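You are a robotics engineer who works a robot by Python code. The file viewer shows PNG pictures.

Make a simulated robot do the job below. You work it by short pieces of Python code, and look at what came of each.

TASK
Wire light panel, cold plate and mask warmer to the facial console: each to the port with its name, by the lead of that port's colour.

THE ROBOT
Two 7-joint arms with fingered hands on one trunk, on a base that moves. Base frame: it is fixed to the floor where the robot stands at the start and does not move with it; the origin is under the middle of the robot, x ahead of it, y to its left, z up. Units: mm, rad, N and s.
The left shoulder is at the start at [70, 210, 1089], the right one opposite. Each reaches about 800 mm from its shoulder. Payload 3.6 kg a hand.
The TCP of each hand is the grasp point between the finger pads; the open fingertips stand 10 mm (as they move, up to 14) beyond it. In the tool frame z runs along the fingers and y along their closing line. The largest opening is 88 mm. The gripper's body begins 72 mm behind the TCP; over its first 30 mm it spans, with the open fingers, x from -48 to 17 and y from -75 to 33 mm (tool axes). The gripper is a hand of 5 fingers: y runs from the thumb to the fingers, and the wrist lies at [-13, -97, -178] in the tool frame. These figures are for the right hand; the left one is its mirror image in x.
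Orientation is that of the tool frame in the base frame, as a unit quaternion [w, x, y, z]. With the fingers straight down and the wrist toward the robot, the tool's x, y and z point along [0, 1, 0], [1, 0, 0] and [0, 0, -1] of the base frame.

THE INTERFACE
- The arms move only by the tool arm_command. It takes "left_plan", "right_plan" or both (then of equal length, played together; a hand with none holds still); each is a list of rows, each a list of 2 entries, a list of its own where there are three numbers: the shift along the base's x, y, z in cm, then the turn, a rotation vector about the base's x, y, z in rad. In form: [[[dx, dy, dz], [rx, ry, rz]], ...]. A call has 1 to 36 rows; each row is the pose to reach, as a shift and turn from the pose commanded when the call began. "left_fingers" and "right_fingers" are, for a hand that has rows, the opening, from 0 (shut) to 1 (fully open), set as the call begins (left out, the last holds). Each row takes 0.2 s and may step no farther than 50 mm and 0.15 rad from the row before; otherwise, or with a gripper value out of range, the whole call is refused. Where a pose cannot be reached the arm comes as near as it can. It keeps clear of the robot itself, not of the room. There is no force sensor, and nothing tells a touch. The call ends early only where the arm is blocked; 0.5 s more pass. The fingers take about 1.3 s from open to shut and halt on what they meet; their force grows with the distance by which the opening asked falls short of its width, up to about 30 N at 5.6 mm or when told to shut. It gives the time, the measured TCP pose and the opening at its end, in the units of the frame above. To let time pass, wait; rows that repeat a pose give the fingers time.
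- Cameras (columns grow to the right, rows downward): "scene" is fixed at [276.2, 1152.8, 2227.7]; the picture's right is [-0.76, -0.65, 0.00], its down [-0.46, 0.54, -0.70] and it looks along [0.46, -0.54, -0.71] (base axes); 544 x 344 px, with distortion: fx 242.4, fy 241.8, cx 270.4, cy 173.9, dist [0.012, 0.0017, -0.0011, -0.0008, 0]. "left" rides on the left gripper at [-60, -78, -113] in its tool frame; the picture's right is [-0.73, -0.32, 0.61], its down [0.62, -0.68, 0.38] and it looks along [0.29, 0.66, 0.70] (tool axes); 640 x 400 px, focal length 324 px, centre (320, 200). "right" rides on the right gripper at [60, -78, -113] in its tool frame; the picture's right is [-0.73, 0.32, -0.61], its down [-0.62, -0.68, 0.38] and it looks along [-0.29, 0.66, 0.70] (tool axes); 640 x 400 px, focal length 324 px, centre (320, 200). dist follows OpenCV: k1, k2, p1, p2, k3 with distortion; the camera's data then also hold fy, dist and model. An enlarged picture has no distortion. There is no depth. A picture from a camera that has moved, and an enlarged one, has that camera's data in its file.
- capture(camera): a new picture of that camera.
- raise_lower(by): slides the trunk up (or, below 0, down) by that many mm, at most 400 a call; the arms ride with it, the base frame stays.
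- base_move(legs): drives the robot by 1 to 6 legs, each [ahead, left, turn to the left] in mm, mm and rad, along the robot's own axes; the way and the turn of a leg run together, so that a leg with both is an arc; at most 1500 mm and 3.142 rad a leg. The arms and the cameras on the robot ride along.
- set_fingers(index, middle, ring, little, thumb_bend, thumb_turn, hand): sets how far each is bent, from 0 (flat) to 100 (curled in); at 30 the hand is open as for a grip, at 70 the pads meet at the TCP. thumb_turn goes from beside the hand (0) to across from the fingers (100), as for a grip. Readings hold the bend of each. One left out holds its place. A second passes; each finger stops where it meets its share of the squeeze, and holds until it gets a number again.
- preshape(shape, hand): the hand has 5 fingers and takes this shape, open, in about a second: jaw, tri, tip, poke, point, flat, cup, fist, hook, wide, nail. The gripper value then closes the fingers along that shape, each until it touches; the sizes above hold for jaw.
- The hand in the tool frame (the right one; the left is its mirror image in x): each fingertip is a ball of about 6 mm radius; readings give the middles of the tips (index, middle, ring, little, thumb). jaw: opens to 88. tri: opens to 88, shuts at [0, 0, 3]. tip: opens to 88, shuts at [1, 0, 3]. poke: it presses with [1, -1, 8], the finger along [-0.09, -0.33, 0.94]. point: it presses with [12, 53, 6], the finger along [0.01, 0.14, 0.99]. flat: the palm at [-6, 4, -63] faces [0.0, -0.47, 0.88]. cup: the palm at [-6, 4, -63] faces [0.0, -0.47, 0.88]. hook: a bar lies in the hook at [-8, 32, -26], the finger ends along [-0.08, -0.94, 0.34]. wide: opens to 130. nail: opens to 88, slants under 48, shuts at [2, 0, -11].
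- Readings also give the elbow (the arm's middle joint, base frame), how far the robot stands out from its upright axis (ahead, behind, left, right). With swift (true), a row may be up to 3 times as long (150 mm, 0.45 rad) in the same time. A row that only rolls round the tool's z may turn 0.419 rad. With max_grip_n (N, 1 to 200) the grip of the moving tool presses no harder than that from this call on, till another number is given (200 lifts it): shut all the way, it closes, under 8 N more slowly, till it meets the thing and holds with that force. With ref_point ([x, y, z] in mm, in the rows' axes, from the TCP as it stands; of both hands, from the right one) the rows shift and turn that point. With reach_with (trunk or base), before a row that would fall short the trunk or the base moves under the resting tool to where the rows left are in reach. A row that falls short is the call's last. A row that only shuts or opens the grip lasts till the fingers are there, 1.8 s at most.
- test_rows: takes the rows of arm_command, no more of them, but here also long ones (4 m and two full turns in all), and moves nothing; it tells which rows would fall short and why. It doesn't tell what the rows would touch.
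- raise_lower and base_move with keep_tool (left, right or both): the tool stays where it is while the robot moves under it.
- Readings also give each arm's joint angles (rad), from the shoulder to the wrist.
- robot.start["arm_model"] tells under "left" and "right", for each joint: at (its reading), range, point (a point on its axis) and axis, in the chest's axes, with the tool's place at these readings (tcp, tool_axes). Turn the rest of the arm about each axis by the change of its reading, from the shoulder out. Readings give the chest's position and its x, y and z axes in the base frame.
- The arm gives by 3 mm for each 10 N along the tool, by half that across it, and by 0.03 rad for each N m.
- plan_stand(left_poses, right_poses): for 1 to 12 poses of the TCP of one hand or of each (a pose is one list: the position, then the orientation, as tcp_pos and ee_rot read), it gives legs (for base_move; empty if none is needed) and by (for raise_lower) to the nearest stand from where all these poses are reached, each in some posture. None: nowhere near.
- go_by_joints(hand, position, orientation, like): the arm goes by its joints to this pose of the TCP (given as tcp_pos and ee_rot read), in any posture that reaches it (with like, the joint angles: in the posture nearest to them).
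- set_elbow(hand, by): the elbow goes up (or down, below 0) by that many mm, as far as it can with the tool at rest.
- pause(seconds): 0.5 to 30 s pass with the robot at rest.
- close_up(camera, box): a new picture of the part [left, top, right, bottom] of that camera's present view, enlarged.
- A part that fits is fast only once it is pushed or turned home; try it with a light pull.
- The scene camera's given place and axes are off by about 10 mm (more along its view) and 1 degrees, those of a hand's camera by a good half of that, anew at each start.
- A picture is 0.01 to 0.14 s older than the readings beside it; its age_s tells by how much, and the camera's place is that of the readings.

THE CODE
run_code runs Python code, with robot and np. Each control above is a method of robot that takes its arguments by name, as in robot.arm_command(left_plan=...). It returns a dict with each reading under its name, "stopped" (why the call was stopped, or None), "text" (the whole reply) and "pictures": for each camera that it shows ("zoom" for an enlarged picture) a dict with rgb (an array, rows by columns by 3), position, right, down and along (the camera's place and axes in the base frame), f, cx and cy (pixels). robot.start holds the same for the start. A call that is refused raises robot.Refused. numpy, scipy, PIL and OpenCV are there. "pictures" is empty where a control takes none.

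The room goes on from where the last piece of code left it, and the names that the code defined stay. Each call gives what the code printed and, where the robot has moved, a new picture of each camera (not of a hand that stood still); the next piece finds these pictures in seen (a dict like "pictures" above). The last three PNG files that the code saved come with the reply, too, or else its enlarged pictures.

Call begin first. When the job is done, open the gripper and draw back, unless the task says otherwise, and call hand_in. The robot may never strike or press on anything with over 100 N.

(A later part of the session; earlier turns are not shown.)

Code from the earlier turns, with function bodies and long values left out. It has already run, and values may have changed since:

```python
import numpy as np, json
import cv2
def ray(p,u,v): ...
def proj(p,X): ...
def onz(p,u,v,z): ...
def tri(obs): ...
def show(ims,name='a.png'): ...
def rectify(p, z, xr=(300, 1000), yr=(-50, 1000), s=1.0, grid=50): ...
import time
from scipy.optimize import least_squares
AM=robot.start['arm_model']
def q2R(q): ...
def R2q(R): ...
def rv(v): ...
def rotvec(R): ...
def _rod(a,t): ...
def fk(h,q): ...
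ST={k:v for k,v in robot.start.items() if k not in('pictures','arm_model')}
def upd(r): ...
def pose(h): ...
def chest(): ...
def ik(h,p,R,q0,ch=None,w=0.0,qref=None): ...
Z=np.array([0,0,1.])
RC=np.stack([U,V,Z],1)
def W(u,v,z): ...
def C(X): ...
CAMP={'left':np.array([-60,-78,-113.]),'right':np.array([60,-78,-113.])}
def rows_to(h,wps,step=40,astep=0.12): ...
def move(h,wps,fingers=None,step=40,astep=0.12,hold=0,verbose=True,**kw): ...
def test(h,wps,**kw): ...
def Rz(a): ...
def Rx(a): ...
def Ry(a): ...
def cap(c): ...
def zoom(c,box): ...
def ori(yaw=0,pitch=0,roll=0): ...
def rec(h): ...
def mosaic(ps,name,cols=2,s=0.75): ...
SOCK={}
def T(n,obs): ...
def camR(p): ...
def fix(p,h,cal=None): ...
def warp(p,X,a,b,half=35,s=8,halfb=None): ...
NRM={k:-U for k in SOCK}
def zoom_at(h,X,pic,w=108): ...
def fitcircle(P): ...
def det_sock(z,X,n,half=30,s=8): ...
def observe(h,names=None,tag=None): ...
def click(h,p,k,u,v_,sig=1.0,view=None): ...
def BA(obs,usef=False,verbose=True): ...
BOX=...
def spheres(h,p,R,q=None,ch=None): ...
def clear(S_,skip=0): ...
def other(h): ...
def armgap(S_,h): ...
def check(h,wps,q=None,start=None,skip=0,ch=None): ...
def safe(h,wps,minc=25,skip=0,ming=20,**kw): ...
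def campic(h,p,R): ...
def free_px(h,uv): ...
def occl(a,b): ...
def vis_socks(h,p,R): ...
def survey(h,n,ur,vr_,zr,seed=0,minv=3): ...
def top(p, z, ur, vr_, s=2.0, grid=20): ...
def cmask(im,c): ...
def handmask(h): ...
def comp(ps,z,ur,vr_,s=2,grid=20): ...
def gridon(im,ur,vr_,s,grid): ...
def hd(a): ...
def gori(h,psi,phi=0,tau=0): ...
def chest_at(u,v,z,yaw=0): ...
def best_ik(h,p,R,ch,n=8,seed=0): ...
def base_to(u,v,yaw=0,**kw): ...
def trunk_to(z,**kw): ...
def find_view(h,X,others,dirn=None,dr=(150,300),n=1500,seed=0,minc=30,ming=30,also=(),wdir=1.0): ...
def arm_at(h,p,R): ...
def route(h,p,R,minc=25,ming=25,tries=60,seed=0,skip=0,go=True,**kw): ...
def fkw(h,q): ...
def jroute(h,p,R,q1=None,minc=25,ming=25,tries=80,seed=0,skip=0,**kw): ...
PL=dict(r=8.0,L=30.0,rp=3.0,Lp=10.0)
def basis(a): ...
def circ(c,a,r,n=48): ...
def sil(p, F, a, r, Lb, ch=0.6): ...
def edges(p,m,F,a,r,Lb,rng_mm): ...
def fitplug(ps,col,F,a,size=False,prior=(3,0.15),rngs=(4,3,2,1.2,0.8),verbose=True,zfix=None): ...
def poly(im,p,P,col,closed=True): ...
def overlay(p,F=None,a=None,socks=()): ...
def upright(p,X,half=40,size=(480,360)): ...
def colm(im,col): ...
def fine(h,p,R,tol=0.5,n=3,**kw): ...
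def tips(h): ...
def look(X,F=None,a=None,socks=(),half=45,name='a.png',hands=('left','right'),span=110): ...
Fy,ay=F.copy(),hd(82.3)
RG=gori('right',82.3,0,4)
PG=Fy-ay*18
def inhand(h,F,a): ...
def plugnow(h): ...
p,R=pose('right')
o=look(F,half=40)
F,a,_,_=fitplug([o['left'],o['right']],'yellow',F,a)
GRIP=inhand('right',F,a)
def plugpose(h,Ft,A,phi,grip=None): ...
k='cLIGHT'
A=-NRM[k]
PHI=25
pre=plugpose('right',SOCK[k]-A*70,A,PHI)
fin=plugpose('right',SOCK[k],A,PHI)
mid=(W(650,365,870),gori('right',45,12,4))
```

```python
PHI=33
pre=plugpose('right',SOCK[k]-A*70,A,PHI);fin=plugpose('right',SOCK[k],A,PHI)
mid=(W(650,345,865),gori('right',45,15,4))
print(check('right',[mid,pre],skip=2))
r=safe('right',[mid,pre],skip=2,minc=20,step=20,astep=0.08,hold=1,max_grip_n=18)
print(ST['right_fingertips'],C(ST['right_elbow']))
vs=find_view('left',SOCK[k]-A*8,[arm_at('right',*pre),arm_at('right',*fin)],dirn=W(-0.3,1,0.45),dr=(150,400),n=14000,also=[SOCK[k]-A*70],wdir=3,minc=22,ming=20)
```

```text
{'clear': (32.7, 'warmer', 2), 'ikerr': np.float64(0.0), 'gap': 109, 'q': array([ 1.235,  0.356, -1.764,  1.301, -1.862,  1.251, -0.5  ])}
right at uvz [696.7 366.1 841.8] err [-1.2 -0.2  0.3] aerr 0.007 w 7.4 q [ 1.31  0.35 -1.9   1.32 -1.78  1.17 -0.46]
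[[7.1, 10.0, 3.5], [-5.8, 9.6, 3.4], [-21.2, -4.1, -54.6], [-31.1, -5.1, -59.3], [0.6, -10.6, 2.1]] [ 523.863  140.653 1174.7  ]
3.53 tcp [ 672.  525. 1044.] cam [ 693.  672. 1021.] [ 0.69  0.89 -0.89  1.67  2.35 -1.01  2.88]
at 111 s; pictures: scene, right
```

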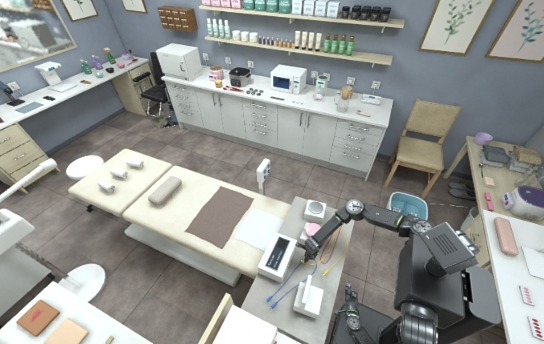

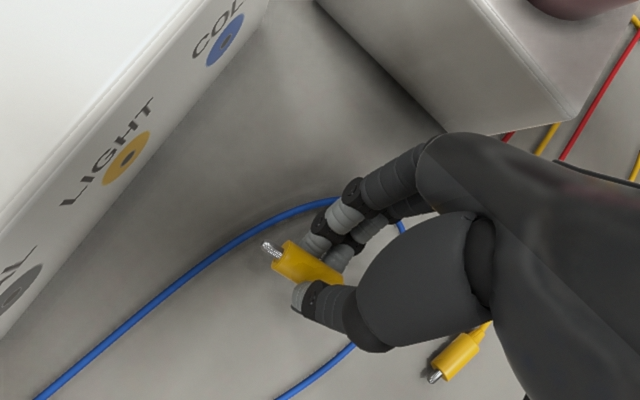

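```python
from scipy.optimize import minimize
def opt_view(h,Xs,others,dirn,minc=25,ming=25,n=10,seed=0,wd=3.0,iters=60):
    rng=np.random.default_rng(seed);rg=np.array(AM[h]['range']);q0=np.array(ST[h+'_joint angles']);O=np.vstack(others);dirn=dirn/np.linalg.norm(dirn)
    lo=np.array([b[0] for b in BOX.values()],float);hi=np.array([b[1] for b in BOX.values()],float);cp_,cR=chest();X=Xs[0]
    def bd(P): c=C(P)[:,None];d=np.maximum(lo-c,c-hi);return np.linalg.norm(np.maximum(d,0),axis=2)+np.minimum(d.max(2),0)
    def res(q):
        p,R=fkw(h,q);S_=spheres(h,p,R,q);c=campic(h,p,R);d=c['position']-X;D=np.linalg.norm(d);out=[D/250,*(wd*(d/D-dirn))]
        out+=list(np.maximum(0,minc+4-(bd(S_[:,:3])-S_[:,3:4]).min(1))/3)
        out+=list(np.maximum(0,ming+4-(np.linalg.norm(S_[:,None,:3]-O[None,:,:3],axis=2)-S_[:,None,3]-O[None,:,3]).min(1))/3)
        L_=(S_[:,:3]-cp_)@cR;out+=list(np.maximum(0,S_[:,3]+40-np.linalg.norm(np.maximum(np.abs(L_[:,:2])-[110,130],0),axis=1))/5*(np.arange(len(S_))<15))
        for Y in Xs:
            dd=Y-c['position'];dd/=np.linalg.norm(dd);_,dt=ray(c,140 if h=='right' else 500,185)
            out.append(max(0,np.arccos(np.clip(dd@dt,-1,1))-0.27)*15)
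        seg=c['position']+(X-c['position'])*np.linspace(0.1,0.8,10)[:,None];out+=list(np.maximum(0,8-bd(seg).min(1))/3)
        out+=list(0.12*(q-q0));out+=list(np.maximum(0,0.2-np.minimum(q-rg[:,0],rg[:,1]-q))*15)
        return np.array(out)
    out=[]
    for i in range(n):
        qs=np.clip((q0 if i%2==0 else np.array([0.8,0.8,-1.0,1.7,0.3,-0.6,0.8*(1 if h=='left' else -1)]))+(i>1)*rng.normal(size=7)*[.4,.4,.4,.3,1,.6,1],rg[:,0]+.1,rg[:,1]-.1)
        s=least_squares(res,qs,bounds=(rg[:,0]+.05,rg[:,1]-.05),max_nfev=iters);p,R=fkw(h,s.x);out.append((s.cost,p,R,p+R@CAMP[h],s.x))
    out.sort(key=lambda c:c[0])
    for cost,p,R,cp,q in out[:4]: print(round(cost,2),'tcp',C(p).round(0),'cam',C(cp).round(0),q.round(2),clear(spheres(h,p,R,q)))
    return out
t0=time.time()
vs=opt_view('left',[SOCK[k]-A*8,SOCK[k]-A*70],[arm_at('right',*pre),arm_at('right',*fin)],W(-0.3,1,0.4));print(time.time()-t0)
```

```text
1.43 tcp [ 642.  585. 1033.] cam [623. 724. 981.] [ 0.25  1.02 -0.57  1.8   2.58 -0.87  2.8 ] (29.0, 'lpanel', 0)
1.53 tcp [755. 571. 945.] cam [ 639.  586. 1039.] [ 0.9   0.86 -1.21  1.66  0.95 -0.51  0.42] (28.7, 'lpanel', 3)
1.88 tcp [745. 547. 971.] cam [ 619.  564. 1050.] [ 0.81  0.75 -0.99  1.78  0.82 -0.82  0.03] (29.0, 'lpanel', 3)
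2.07 tcp [719. 598. 963.] cam [ 725.  621. 1111.] [ 1.09  0.91 -1.3   1.6   1.44 -0.99  1.45] (28.9, 'lpanel', 3)
7.404635667800903
at 111 s; pictures: none, as the robot has not moved
```

```python
r=jroute('left',vs[1][1],vs[1][2],vs[1][4],minc=24,ming=20)
if r:
    F,a=plugnow('right');o=look((F+SOCK[k])/2-A*8,F,a,[k],half=70,span=150)
```

```text
jroute 20 (28.7, 'lpanel', 3) 75
left at uvz [756.6 572.1 944. ] err [ 0.8  1.6 -1.3] aerr 0.004 w 26.5 q [ 0.76  0.81 -1.    1.67  0.95 -0.6   0.31]
at 118 s; pictures: scene, left, a.png
```

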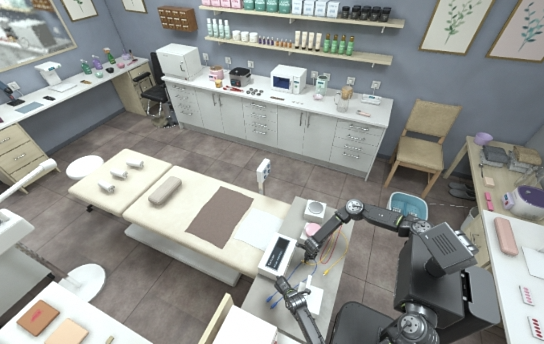

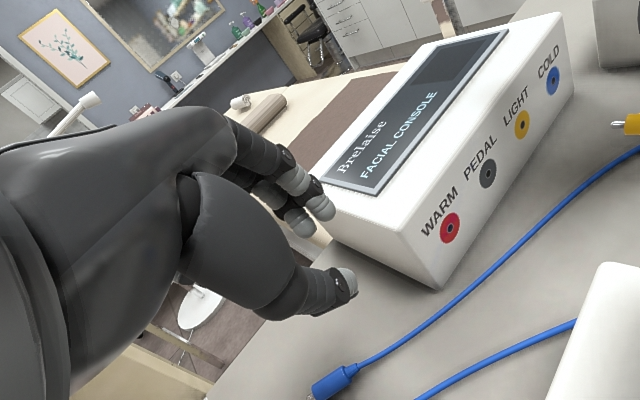

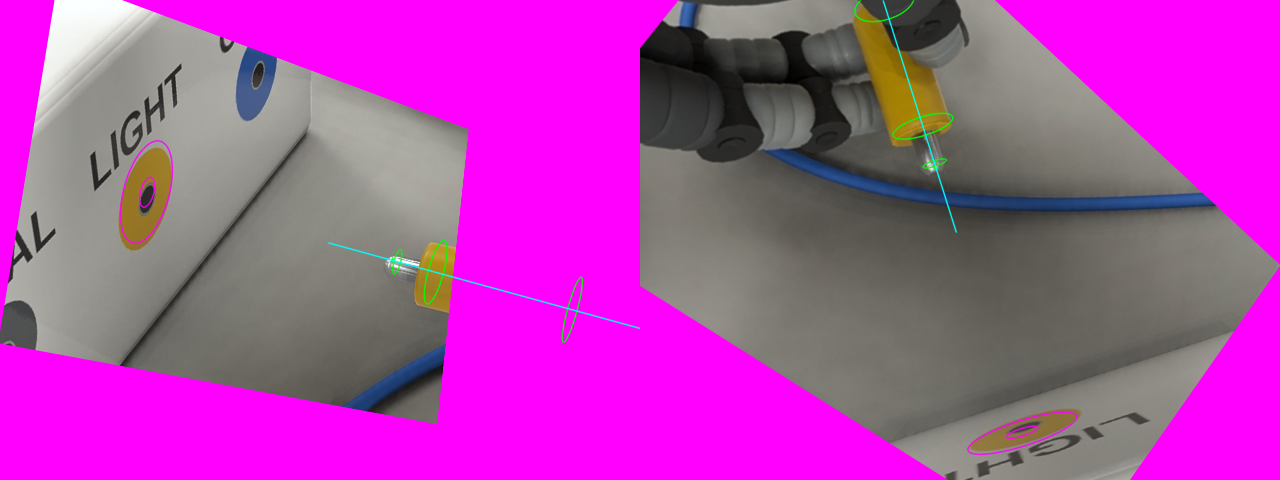

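```python
SHIFT={'left':np.zeros(3),'right':np.zeros(3)}
def sock_edge(p,k,col=None):
    # shift (perp. to ray) that puts model ring on the seen ring
    X=SOCK[k].copy();n=NRM[k];g=cv2.GaussianBlur(p['rgb'].astype(np.float32).min(2),(0,0),1.0);d=X-p['position'];D=np.linalg.norm(d);_,e1,e2=basis(d);sc=p['f']/D;x=np.zeros(2)
    for rg in (3,1.5,0.8):
        P=circ(X+x[0]*e1+x[1]*e2,n,12,72);uv=proj(p,P);t=np.roll(uv,-1,0)-np.roll(uv,1,0);t/=np.linalg.norm(t,axis=1)[:,None];nn=np.c_[-t[:,1],t[:,0]];nn*=np.sign(((uv-uv.mean(0))*nn).sum(1))[:,None]
        ss=np.arange(-rg*sc,rg*sc,0.25);Q=(uv[:,None]+ss[None,:,None]*nn[:,None]-0.5).astype(np.float32)
        gr=np.gradient(cv2.remap(g,Q[...,0],Q[...,1],cv2.INTER_LINEAR,borderMode=cv2.BORDER_REPLICATE),axis=1);j=gr.argmax(1);mx=gr.max(1);ok=mx>0.4*np.percentile(mx,70);q=uv+ss[j][:,None]*nn
        def res(x): return (((proj(p,circ(X+x[0]*e1+x[1]*e2,n,12,72))-q)*nn).sum(1)/sc)[ok]
        x=least_squares(res,x,loss='cauchy',f_scale=0.15).x
    e=res(x);return -(x[0]*e1+x[1]*e2),float((np.abs(e)<0.25).sum()/72)
def shifted(p,s):
    q=dict(p);q['position']=p['position']+s;return q
def rel(k,F,a):
    A=-NRM[k];l=np.cross(Z,A);d=F-SOCK[k];t=d+a*PL['Lp']
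    print(f"gap {-d@A:.1f} face lat {d@l:.2f} up {d[2]:.2f} | tip lat {t@l:.2f} up {t[2]:.2f} | yaw {np.degrees(a@l):.1f} elev {np.degrees(a[2]):.1f}")
def measure(h,k,col,cams=('left','right'),usesock=('left','right'),prior=(3,0.1),name='a.png',setgrip=True):
    global GRIP
    F,a=plugnow(h);ps=[];ims=[]
    for c in cams:
        full=fix(cap(c),c)
        if c in usesock:
            D=np.linalg.norm(SOCK[k]-full['position']);zs_=zoom_at(c,SOCK[k],full,int(np.clip(324*60/D,108,300)))
            if zs_ is not None:
                s,q=sock_edge(zs_,k);print(c,'socket shift',C(s).round(2),'q',round(q,2))
                if q>0.4: SHIFT[c]=s
        D=np.linalg.norm(F-full['position']);z=zoom_at(c,F-a*5,full,int(np.clip(324*85/D,108,300)))
        if z is not None: ps.append(shifted(z,SHIFT[c]))
    F,a,_,_=fitplug(ps,col,F,a,prior=prior);rel(k,F,a)
    g=inhand(h,F,a)
    if setgrip: GRIP=g
    mosaic([overlay(upright(p,F-a*3,32,(640,480)),F,a,[k]) for p in ps],name,s=1)
    return F,a,ps
fine('right',*plugpose('right',SOCK[k]-A*52,A,PHI))
F,a,ps=measure('right',k,'yellow')
```

```text
right at [716.8 365.  841.4] err uvz [ 0.9 -1.4 -0.1] aerr 0.008 w 7.4 q [ 1.31  0.32 -1.88  1.22 -1.75  1.17 -0.55]
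left socket shift [ 0.13 -1.02  1.26] q 0.97
right socket shift [-0.02  1.06  0.06] q 1.0
plug F [735.9 367.8 838.2] head 1.8 elev -3.1 r,L 7.0 30.0 n [33, 48] med 0.13 inl 0.79
gap 48.9 face lat -2.50 up -1.52 | tip lat -2.35 up -2.07 | yaw 0.8 elev -3.1
in hand F [19.  -1.   4.7] a [ 0.996 -0.012  0.09 ]
at 120 s; pictures: scene, right, a.png
```

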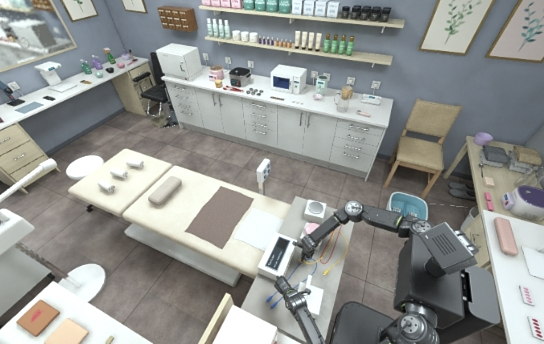

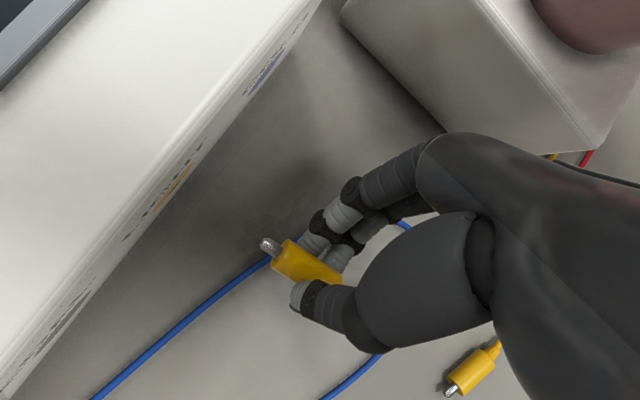

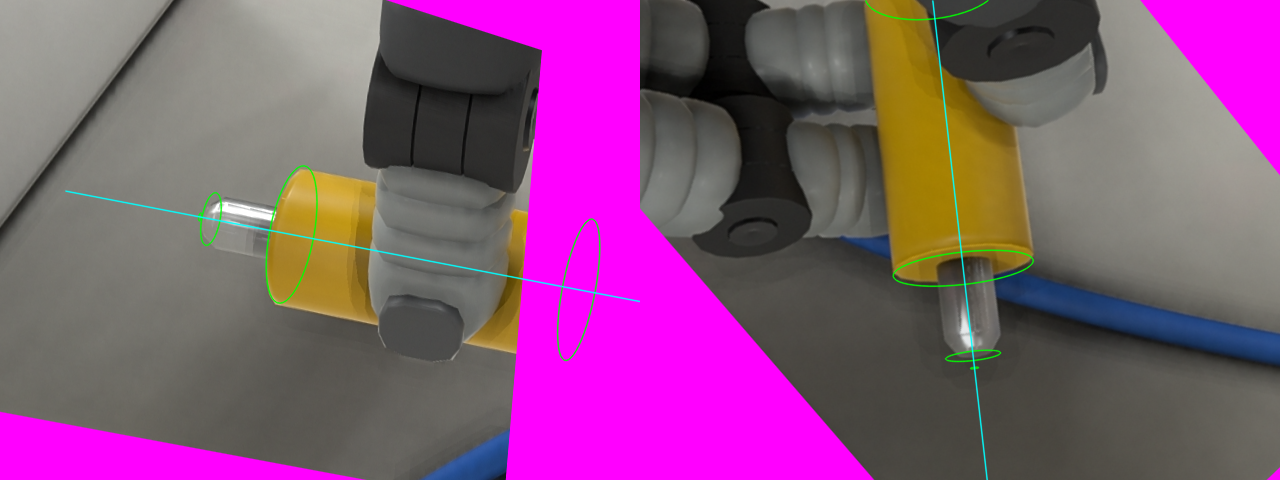

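```python
def nudge(h,d,w=(0,0,0),n=1,hold=1,**kw):
    d=np.array(d,float);w=np.array(w,float)
    rows=[[(d*i/n/10).tolist(),(w*i/n).tolist()] for i in range(1,n+1)];rows+=[rows[-1]]*hold
    return upd(robot.arm_command(**{h+'_plan':rows},**kw))
p0,R0=pose('right');cum=np.zeros(3)
for d in [(0,0,0),(0,0,0),(0,1,0),(0,1,0),(0,1,0),(0,-1,0),(0,-1,0),(0,0,1),(0,0,1),(0,0,-1),(2,0,0),(2,0,0),(0,0,0)]:
    nudge('right',W(*d));cum+=d;p,R=pose('right');print(cum,C(p-p0).round(1),(C(p-p0)-cum).round(1),(rotvec(R@R0.T)*1000).round(0),ST['time_s'])
```

```text
[0. 0. 0.] [ 0.   0.  -0.1] [ 0.   0.  -0.1] [0. 0. 0.] 120.5
[0. 0. 0.] [0.1 0.1 0. ] [0.1 0.1 0. ] [0. 0. 0.] 121.0
[0. 1. 0.] [-2.1  0.9 -0.7] [-2.1 -0.1 -0.7] [0. 0. 0.] 121.5
[0. 2. 0.] [-0.4  2.3 -0.8] [-0.4  0.3 -0.8] [0. 0. 0.] 122.0
[0. 3. 0.] [-0.6  2.7  0. ] [-0.6 -0.3  0. ] [0. 0. 0.] 122.7
[0. 2. 0.] [-0.7  3.6 -0.3] [-0.7  1.6 -0.3] [0. 0. 0.] 123.4
[0. 1. 0.] [-1.2  1.6 -1.1] [-1.2  0.6 -1.1] [0. 0. 0.] 124.3
[0. 1. 1.] [-2.3  2.   1.3] [-2.3  1.   0.3] [0. 0. 0.] 124.9
[0. 1. 2.] [-0.8  0.8  1.6] [-0.8 -0.2 -0.4] [0. 0. 0.] 125.6
[0. 1. 1.] [-1.7  1.5  2.4] [-1.7  0.5  1.4] [0. 0. 0.] 126.0
[2. 1. 1.] [0.5 1.  0.2] [-1.5  0.  -0.8] [0. 0. 0.] 126.6
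[4. 1. 1.] [2.9 2.1 0.9] [-1.1  1.1 -0.1] [0. 0. 0.] 127.7
[4. 1. 1.] [3. 2. 1.] [-1.  1.  0.] [0. 0. 0.] 128.1
at 128 s; pictures: scene, right
```

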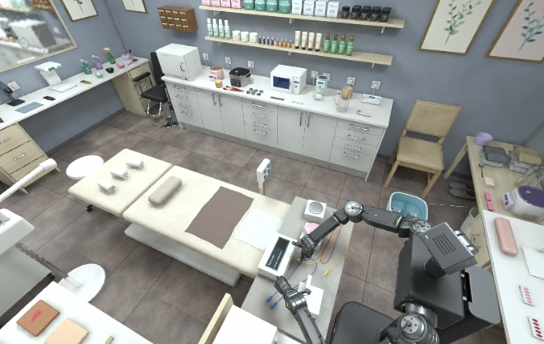

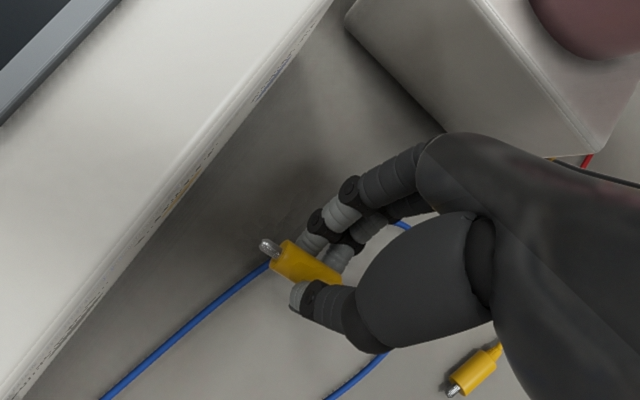

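```python
F,a=plugnow('right');full=fix(cap('left'),'left');p0,R0=pose('right');cum=np.zeros(3)
def grab(): 
    z=zoom_at('left',F-a*8,full,108);return z
z0=grab();g0=cv2.cvtColor(z0['rgb'],cv2.COLOR_RGB2GRAY).astype(np.float32)
uv=proj(z0,F-a*10).astype(int);tp=g0[max(uv[1]-70,0):uv[1]+70,max(uv[0]-110,0):uv[0]+60];org=np.array([max(uv[0]-110,0),max(uv[1]-70,0)])
sc=z0['f']/((F-z0['position'])@z0['along'])
for d in [(0,1,0),(0,-1,0),(0,0,1),(0,0,-1),(-1,0,0),(1,0,0),(0,0.5,0.5),(0,-0.5,-0.5)]:
    nudge('right',W(*d));cum+=d;p,R=pose('right');z=grab();g=cv2.cvtColor(z['rgb'],cv2.COLOR_RGB2GRAY).astype(np.float32)
    m=cv2.matchTemplate(g,tp,cv2.TM_CCOEFF_NORMED);j=np.array(cv2.minMaxLoc(m)[3])
    print('seen',((j-org)/sc).round(2),'cmd',((proj(z0,F+W(*cum))-proj(z0,F))/sc).round(2),'read',((proj(z0,F+p-p0)-proj(z0,F))/sc).round(2), 'Lcam',(z['position']-z0['position']).round(1))
```

```text
seen [-1.12  0.62] cmd [-0.44  0.67] read [0.04 0.25] Lcam [-0. -0.  0.]
seen [-0.5  -0.12] cmd [0. 0.] read [ 1.08 -0.9 ] Lcam [-0. -0. -0.]
seen [-2.  0.] cmd [-0.12 -0.78] read [ 1.05 -0.98] Lcam [-0. -0.  0.]
seen [-0.37  0.  ] cmd [0. 0.] read [ 0.97 -0.92] Lcam [-0.  0.  0.]
seen [1.5  0.25] cmd [1.22 0.01] read [2.77 0.79] Lcam [0. 0. 0.]
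seen [2.24 0.12] cmd [0. 0.] read [2.72 0.55] Lcam [0. 0. 0.]
seen [2.24 0.12] cmd [-0.28 -0.05] read [1.99 0.58] Lcam [0. 0. 0.]
seen [1.5  0.75] cmd [0. 0.] read [1.61 0.04] Lcam [-0. -0.  0.]
at 133 s; pictures: scene, 243_zoom.png, 245_zoom.png, 247_zoom.png
```

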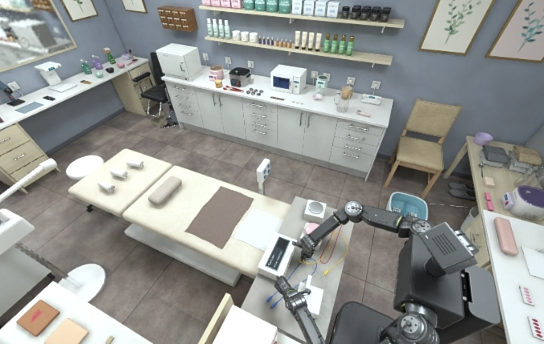

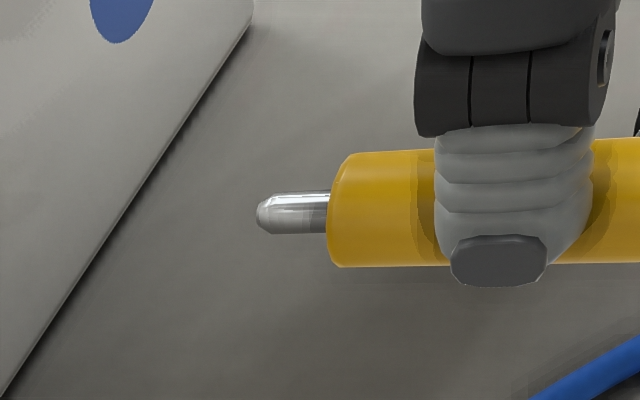

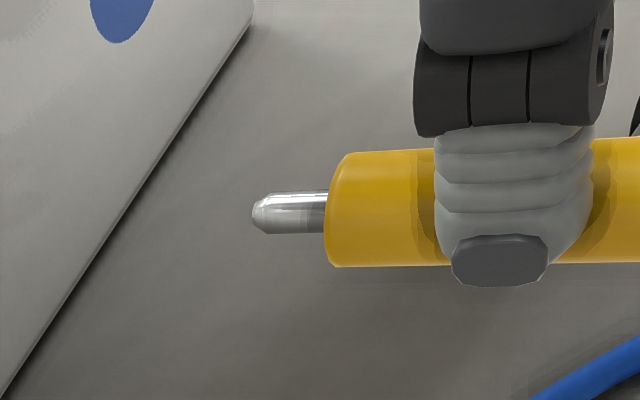

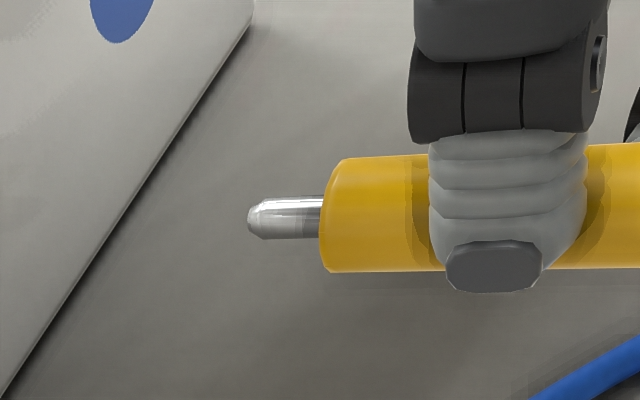

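```python
PL['Lp']=9.0
gs=[]
for gap in (56,53):
    fine('right',*plugpose('right',SOCK[k]-A*gap,A,PHI),n=1)
    F,a,ps=measure('right',k,'yellow');gs.append(GRIP)
print(ST['right_fingertips'])
```

```text
right at [709.7 367.5 841.1] err uvz [ 0.2 -0.1 -0.8] aerr 0.009 w 7.8 q [ 1.32  0.34 -1.9   1.32 -1.83  1.15 -0.43]
left socket shift [ 0.08 -1.05  1.26] q 0.99
right socket shift [-0.37  0.33 -0.05] q 0.94
plug F [728.5 369.5 839. ] head -0.1 elev -6.2 r,L 7.0 30.0 n [29, 47] med 0.1 inl 0.79
gap 56.3 face lat -0.72 up -0.80 | tip lat -0.89 up -1.77 | yaw -1.1 elev -6.2
in hand F [18.5 -0.3  4.4] a [0.983 0.068 0.171]
right at [712.6 368.7 842.1] err uvz [-0.3  0.7  2.3] aerr 0.011 w 7.8 q [ 1.33  0.36 -1.96  1.4  -1.95  1.07 -0.32]
left socket shift [ 0.09 -1.    1.21] q 0.93
right socket shift [-0.59 -0.22 -0.15] q 0.89
plug F [731.6 370.6 839.7] head 0.7 elev -1.2 r,L 7.0 30.0 n [27, 47] med 0.11 inl 0.85
gap 53.2 face lat 0.36 up -0.07 | tip lat 0.31 up -0.26 | yaw -0.3 elev -1.2
in hand F [18.2  1.1  6.2] a [0.979 0.075 0.19 ]
[[4.9, 9.3, 2.4], [-8.3, 8.5, 1.6], [-21.2, -4.1, -54.6], [-31.1, -5.1, -59.3], [-0.1, -10.8, 2.6]]
at 135 s; pictures: scene, right, a.png
```

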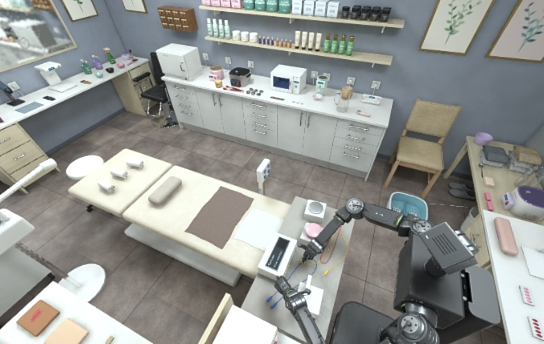

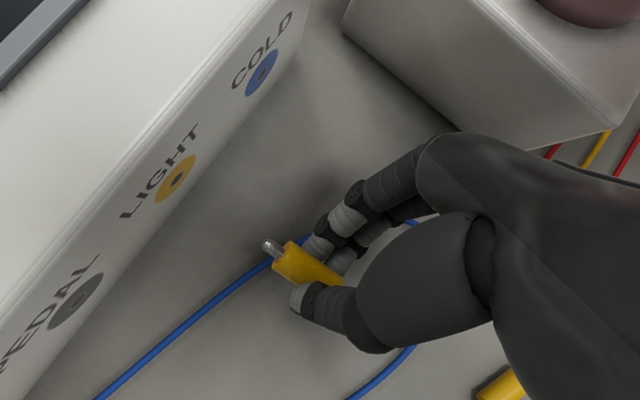

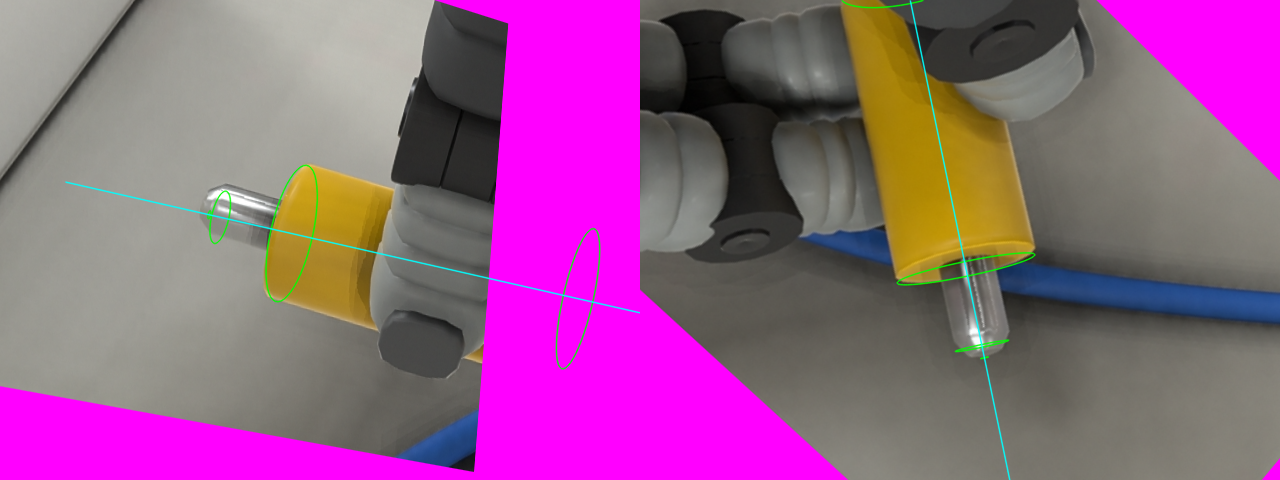

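```python
d=SOCK[k]-A*20-F
nudge('right',d,n=4)
F,a,ps=measure('right',k,'yellow',usesock=('left',))
print(ST['right_fingertips'])
```

```text
left socket shift [ 0.07 -1.    1.2 ] q 0.94
plug F [765.4 371.6 840.6] head 3.8 elev 5.6 r,L 7.0 30.0 n [47, 37] med 0.09 inl 0.73
gap 19.4 face lat 0.75 up 0.87 | tip lat 1.19 up 1.74 | yaw 2.8 elev 5.6
in hand F [19.  -1.1  5.3] a [ 0.992 -0.034  0.118]
[[6.9, 8.7, 3.0], [-6.3, 10.2, 3.4], [-21.2, -4.1, -54.6], [-31.1, -5.1, -59.3], [-0.1, -10.8, 2.6]]
at 136 s; pictures: scene, right, a.png
```

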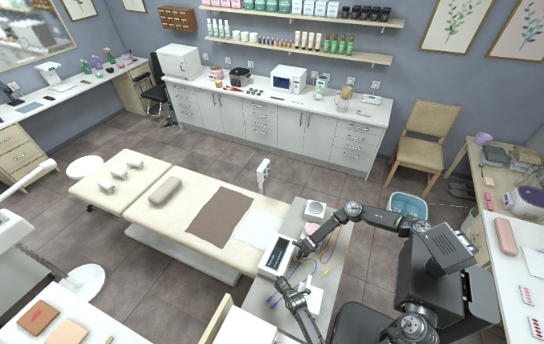

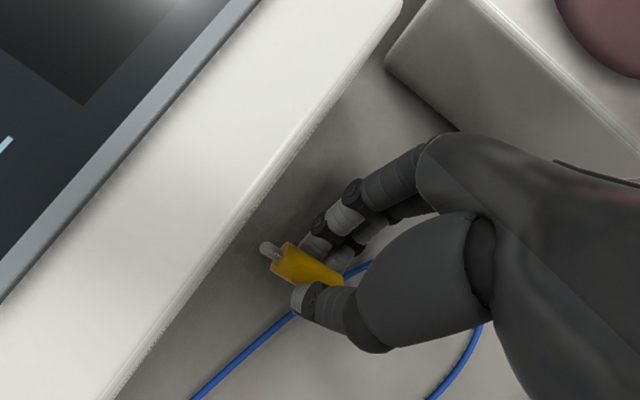

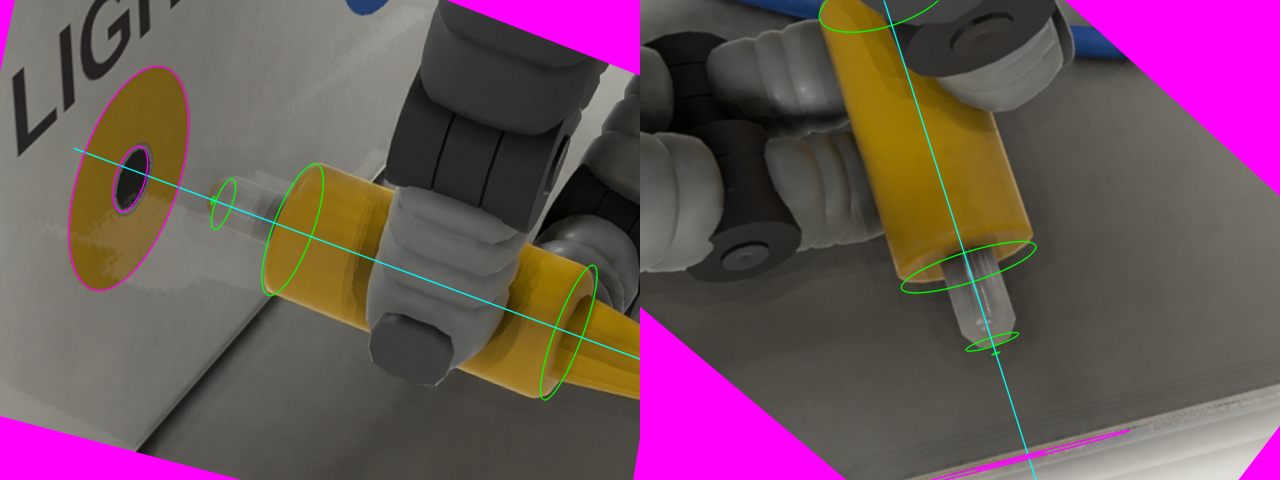

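```python
def correct(h,k,F,a,gap,gain=1.0,again=1.0,n=2,**kw):
    A=-NRM[k];p,R=pose(h);w=np.cross(a,A)*again
    Ft=SOCK[k]-A*gap;d=Ft-F;d=A*(d@A)+gain*(d-A*(d@A))
    p2=F+d+rv(w)@(p-F)
    return nudge(h,p2-p,w,n=max(n,int(np.linalg.norm(d)/10)+1,int(np.linalg.norm(w)/0.05)+1),**kw)
correct('right',k,F,a,16,again=0.85)
SHIFT['right']*=0
F,a,ps=measure('right',k,'yellow',usesock=('left',))
```

```text
left socket shift [ 0.13 -1.    1.24] q 0.93
plug F [769.6 371.2 840.6] head 2.0 elev 3.3 r,L 7.0 30.0 n [41, 47] med 0.13 inl 0.65
gap 15.3 face lat 0.35 up 0.84 | tip lat 0.51 up 1.36 | yaw 1.0 elev 3.3
in hand F [19.1 -2.6  5.2] a [ 0.994 -0.064  0.087]
at 137 s; pictures: scene, right, a.png
```

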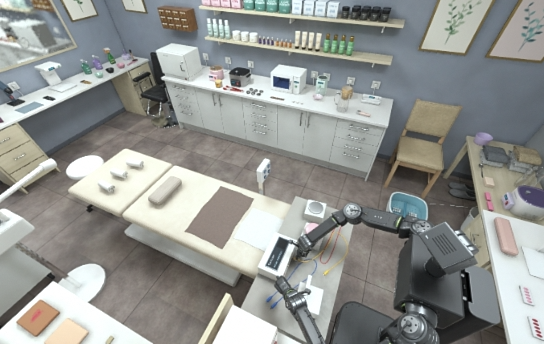

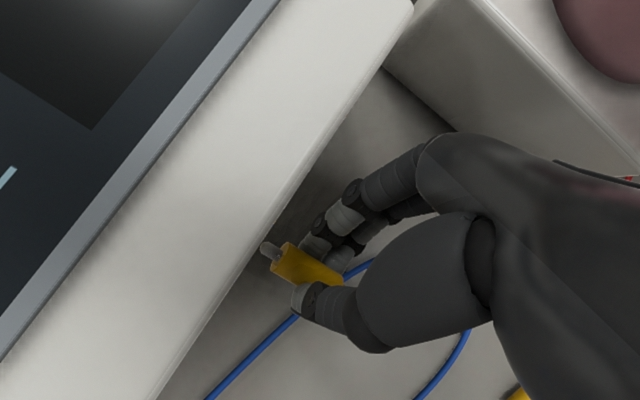

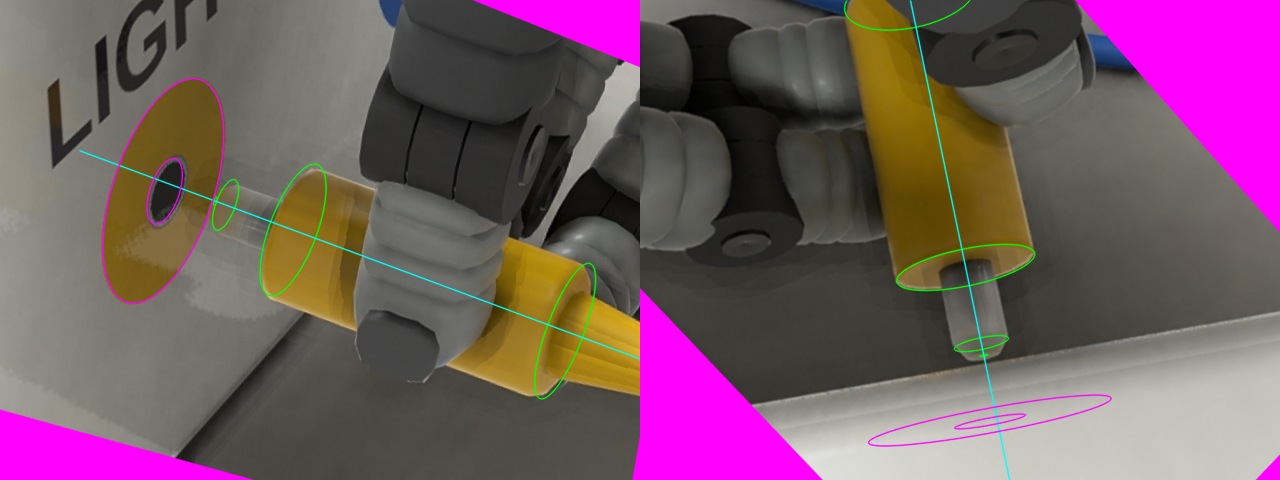

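```python
l_=np.cross(Z,A)
p0,R0=pose('right')
nudge('right',-Z*0.9-l_*0.4+A*3,n=1)
nudge('right',A*8,n=4)
print(C(pose('right')[0]-p0))
F,a,ps=measure('right',k,'yellow',usesock=(),cams=('left',),prior=(1,0.03),setgrip=False)
```

```text
[ 9.286  0.458 -0.9  ]
plug F [779.7 368.2 837.5] head 2.4 elev 3.0 r,L 7.0 30.0 n [41] med 0.1 inl 0.9
gap 5.2 face lat -2.81 up -2.27 | tip lat -2.60 up -1.80 | yaw 1.4 elev 3.0
in hand F [20.   1.5  5.3] a [ 0.993 -0.065  0.095]
at 139 s; pictures: scene, right, a.png
```

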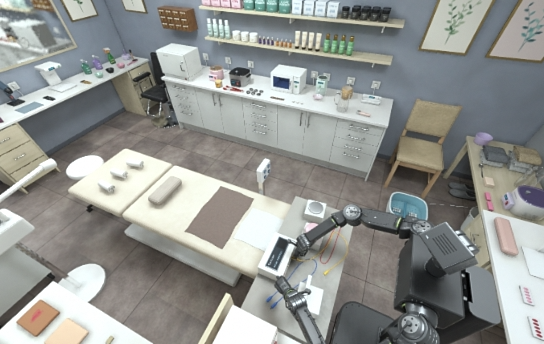

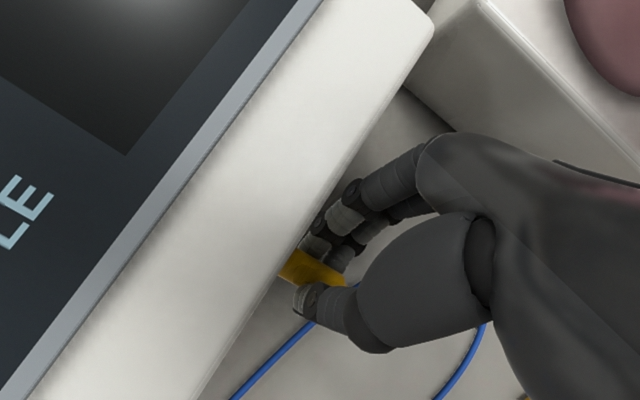

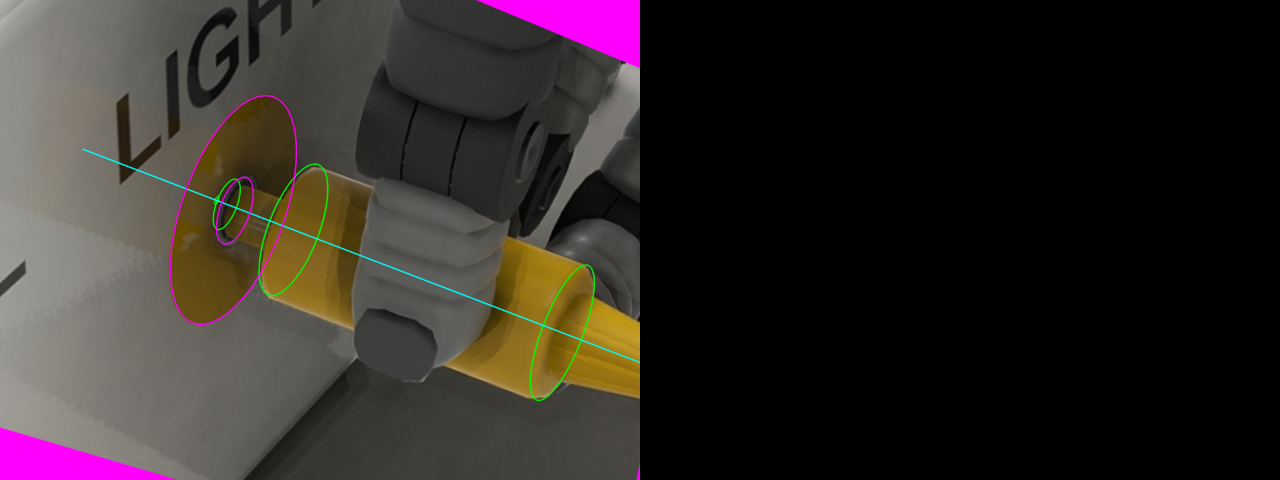

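```python
def gapmeas(c,k,col,g0,ref=None,half=32,show_=True):
    A=-NRM[k];full=fix(cap(c),c);X=SOCK[k]-A*12;D=np.linalg.norm(X-full['position']);z=shifted(zoom_at(c,X,full,int(np.clip(324*85/D,108,300))),SHIFT[c])
    F,a,_,_=fitplug([z],col,SOCK[k]-A*g0,A,prior=(1.5,0.04),verbose=False)
    d=F-z['position'];d/=np.linalg.norm(d);n=np.cross(A,d);n/=np.linalg.norm(n)
    t=np.linalg.lstsq(np.stack([-A,-d,n],1),F-SOCK[k],rcond=None)[0]
    s,q=sock_edge(z,k);m=np.cross(d,n)
    print(f"gap {t[0]:.1f} off {t[2]:.2f} (n={C(n).round(2)}) tilt {np.degrees(a@n):.1f} | socket moved {C(-s).round(2)} q {q:.2f}")
    im=overlay(upright(z,SOCK[k]-A*8,half,(640,480)),F,a,[k])
    return t[0],im
ims=[];g=7
for st in (3,3):
    nudge('right',A*st,n=2);print(C(pose('right')[0]-p0));g,im=gapmeas('left',k,'yellow',max(g-st,0));ims.append(im)
mosaic(ims,'a.png',s=1)
```

```text
[11.826 -0.478 -1.6  ]
gap 5.6 off -0.11 (n=[-0.01  0.66 -0.75]) tilt -1.0 | socket moved [ 0.08  0.1  -0.05] q 0.62
[13.256  0.88  -1.4  ]
gap 3.8 off -0.48 (n=[-0.01  0.66 -0.75]) tilt -3.3 | socket moved [ 0.65 -0.13  0.62] q 0.61
at 140 s; pictures: scene, right, a.png
```

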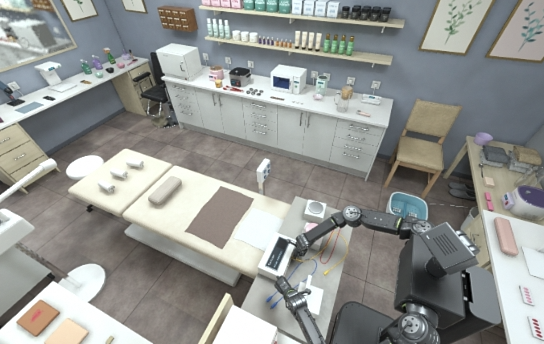

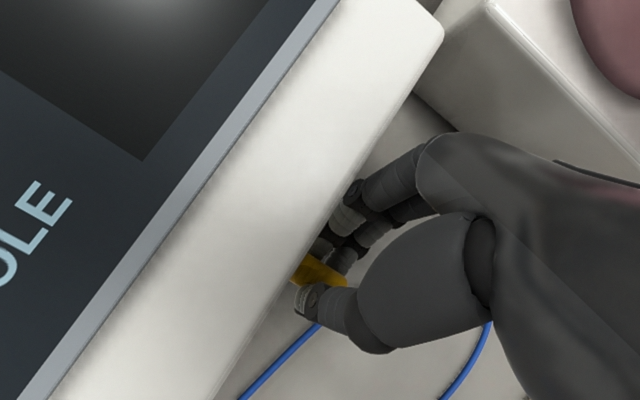

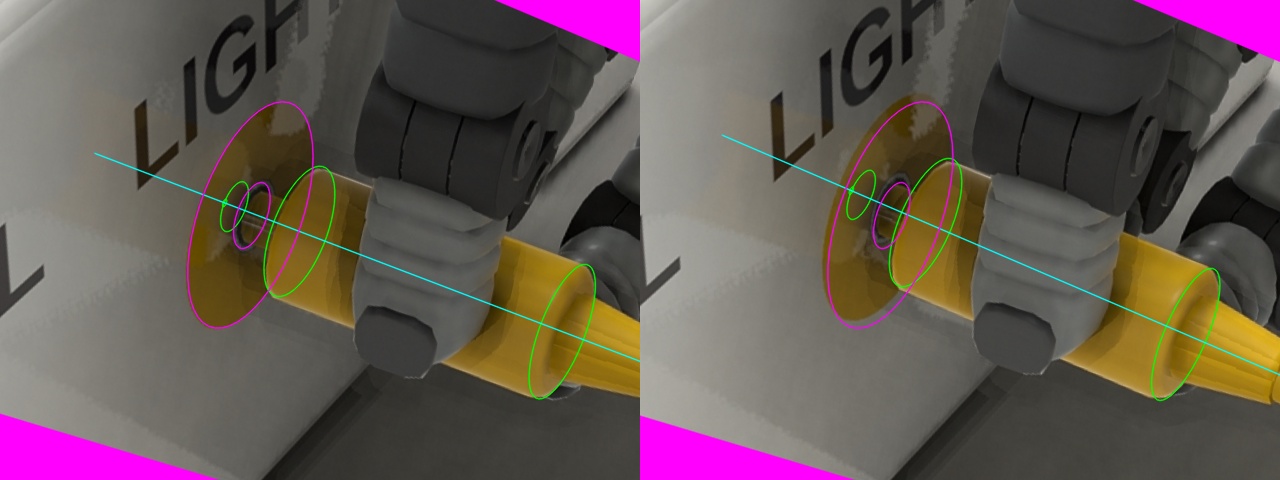

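```python
full=fix(cap('left'),'left');print(pose('left')[0],full['position'],ST['chest position'],ST['chest axes'])
for kk in ('cWARM','cPEDAL'):
    z=shifted(zoom_at('left',SOCK[kk],full,108),SHIFT['left']);s,q=sock_edge(z,kk);print(kk,C(-s).round(2),q)
z=zoom('left',[400,0,640,200]);show(z['rgb'],'a.png')
show(cv2.resize(full['rgb'],None,fx=1.5,fy=1.5),'b.png')
print(ST['right_fingertips'],ST['right_width'],(rotvec(pose('right')[1]@R0.T)@RC*1000).round(0))
```

```text
[569.  757.9 944.4] [ 450.652  747.286 1035.737] [45.1, 462.3, 1261.4] [[0.9624, 0.2717, -0.0015], [-0.2717, 0.9624, -0.0005], [0.0013, 0.0009, 1.0]]
cWARM [ 0.79 -0.46  0.82] 1.0
cPEDAL [ 0.74 -0.14  0.66] 1.0
[[5.9, 9.0, 2.7], [-8.3, 9.5, 3.2], [-21.2, -4.1, -54.6], [-31.1, -5.1, -59.3], [-2.1, -10.8, 1.7]] 7.4 [0. 1. 2.]
at 140 s; pictures: a.png, b.png
```

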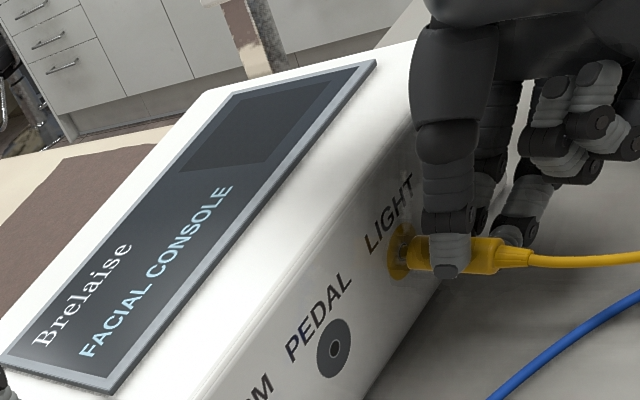

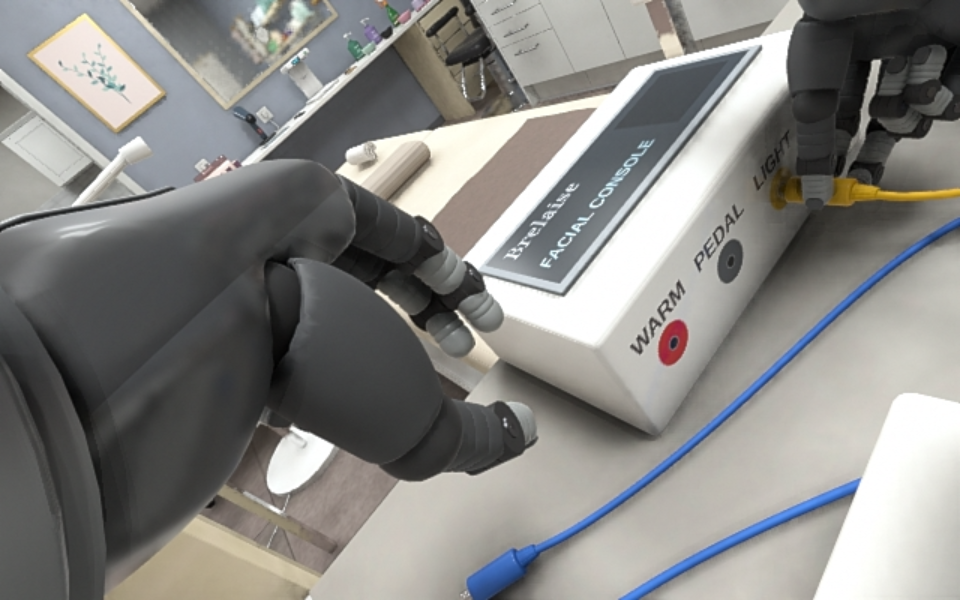

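```python
def refs(c,ks):
    full=fix(cap(c),c);out=[]
    for kk in ks:
        z=shifted(zoom_at(c,SOCK[kk],full,108),SHIFT[c]);s,q=sock_edge(z,kk);out.append(C(-s).round(1))
    print('   refs',*out,'cam',C(full['position']).round(1))
ims=[]
for st in (2,2):
    nudge('right',A*st,n=2);print(C(pose('right')[0]-p0),ST['right_fingertips'][:2],ST['right_fingertips'][4]);g,im=gapmeas('left',k,'yellow',max(g-st/2,0));ims.append(im);refs('left',['cWARM','cPEDAL'])
mosaic(ims,'a.png',s=1)
```

```text
[14.437 -0.082 -1.1  ] [[5.9, 9.0, 2.7], [-8.3, 9.5, 3.2]] [-2.1, -10.8, 1.7]
gap 3.1 off -0.60 (n=[-0.01  0.66 -0.75]) tilt -2.3 | socket moved [ 0.69 -0.1   0.62] q 0.60
   refs [ 0.8 -0.4  0.8] [ 0.8 -0.1  0.7] cam [ 639.1  594.1 1035.8]
[17.638  1.288 -0.8  ] [[5.9, 9.0, 2.7], [-8.3, 9.5, 3.2]] [-1.5, -11.2, 2.3]
gap -0.5 off -0.57 (n=[-0.01  0.66 -0.75]) tilt -3.2 | socket moved [ 0.65 -0.07  0.55] q 0.58
   refs [ 0.8 -0.4  0.8] [ 0.7 -0.1  0.6] cam [ 639.4  594.3 1035.6]
at 142 s; pictures: scene, right, a.png
```

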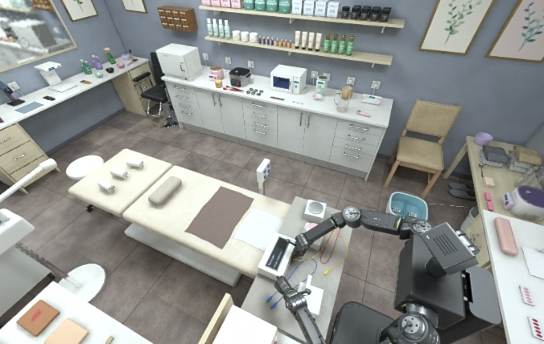

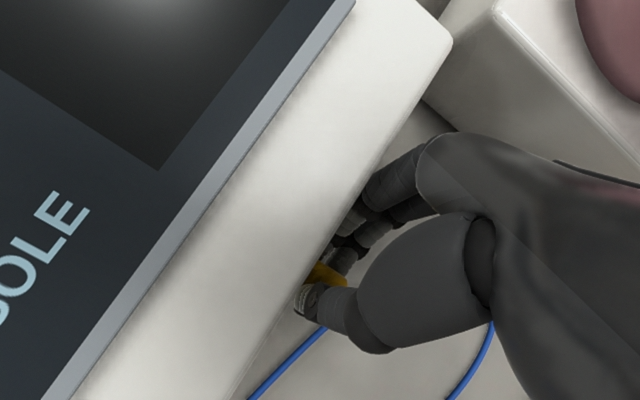

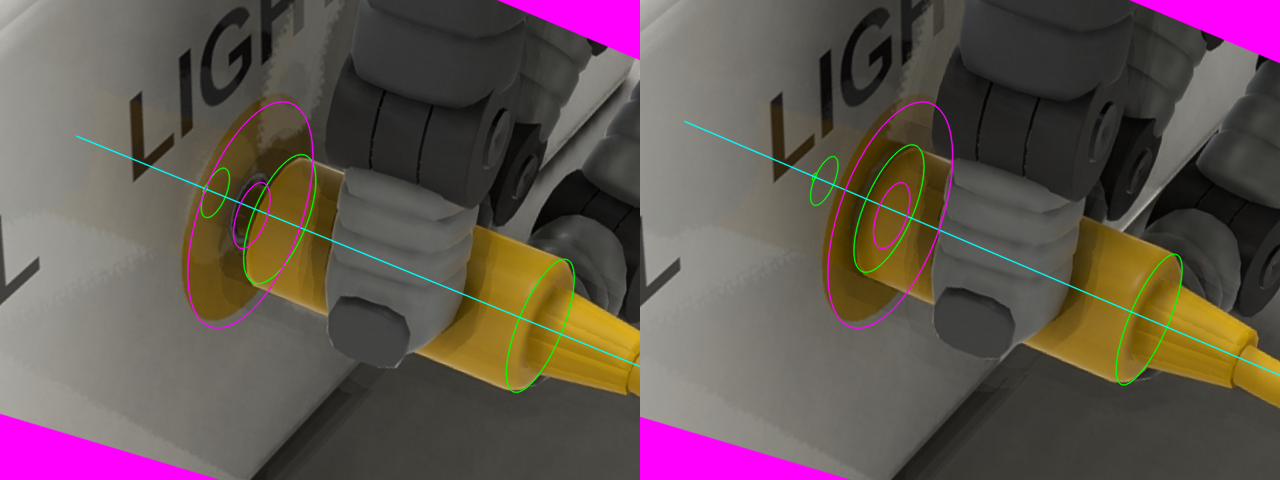

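```python
ims=[]
def stat(h,c,k,col,g,ks):
    print('tcp',C(pose(h)[0]-p0).round(1),'w',ST[h+'_width']);g,im=gapmeas(c,k,col,max(g,0));ims.append(im)
    if ks: refs(c,ks)
    return g
nudge('right',A*1,n=1);g=stat('right','left',k,'yellow',0,['cPEDAL'])
nudge('right',-A*3,n=2);g=stat('right','left',k,'yellow',0,['cPEDAL'])
nudge('right',0*A,n=1,hold=4,max_grip_n=2.5);g=stat('right','left',k,'yellow',0,[])
nudge('right',-A*4,n=4);g=stat('right','left',k,'yellow',0,['cPEDAL'])
mosaic(ims,'a.png',s=0.8)
```

```text
tcp [17.   0.1 -1.4] w 7.5
gap -0.9 off -0.69 (n=[-0.01  0.66 -0.75]) tilt -2.4 | socket moved [ 0.68 -0.05  0.56] q 0.62
   refs [ 0.8 -0.1  0.6] cam [ 639.   594.4 1035.7]
tcp [18.6  0.6 -2. ] w 7.6
gap -0.9 off -0.59 (n=[-0.01  0.66 -0.75]) tilt -2.2 | socket moved [ 0.65 -0.04  0.52] q 0.61
   refs [ 0.7 -0.1  0.6] cam [ 639.7  594.3 1035.5]
tcp [17.4  1.3 -0.7] w 8.1
gap -1.2 off -0.10 (n=[-0.01  0.66 -0.75]) tilt -1.5 | socket moved [0.88 0.17 0.45] q 0.57
tcp [16.2  1.  -1.3] w 8.1
gap -0.2 off 0.02 (n=[-0.01  0.66 -0.75]) tilt -1.9 | socket moved [ 0.16  0.2  -0.11] q 0.56
   refs [ 0.3  0.3 -0. ] cam [ 640.1  595.4 1035.7]
at 146 s; pictures: scene, a.png
```

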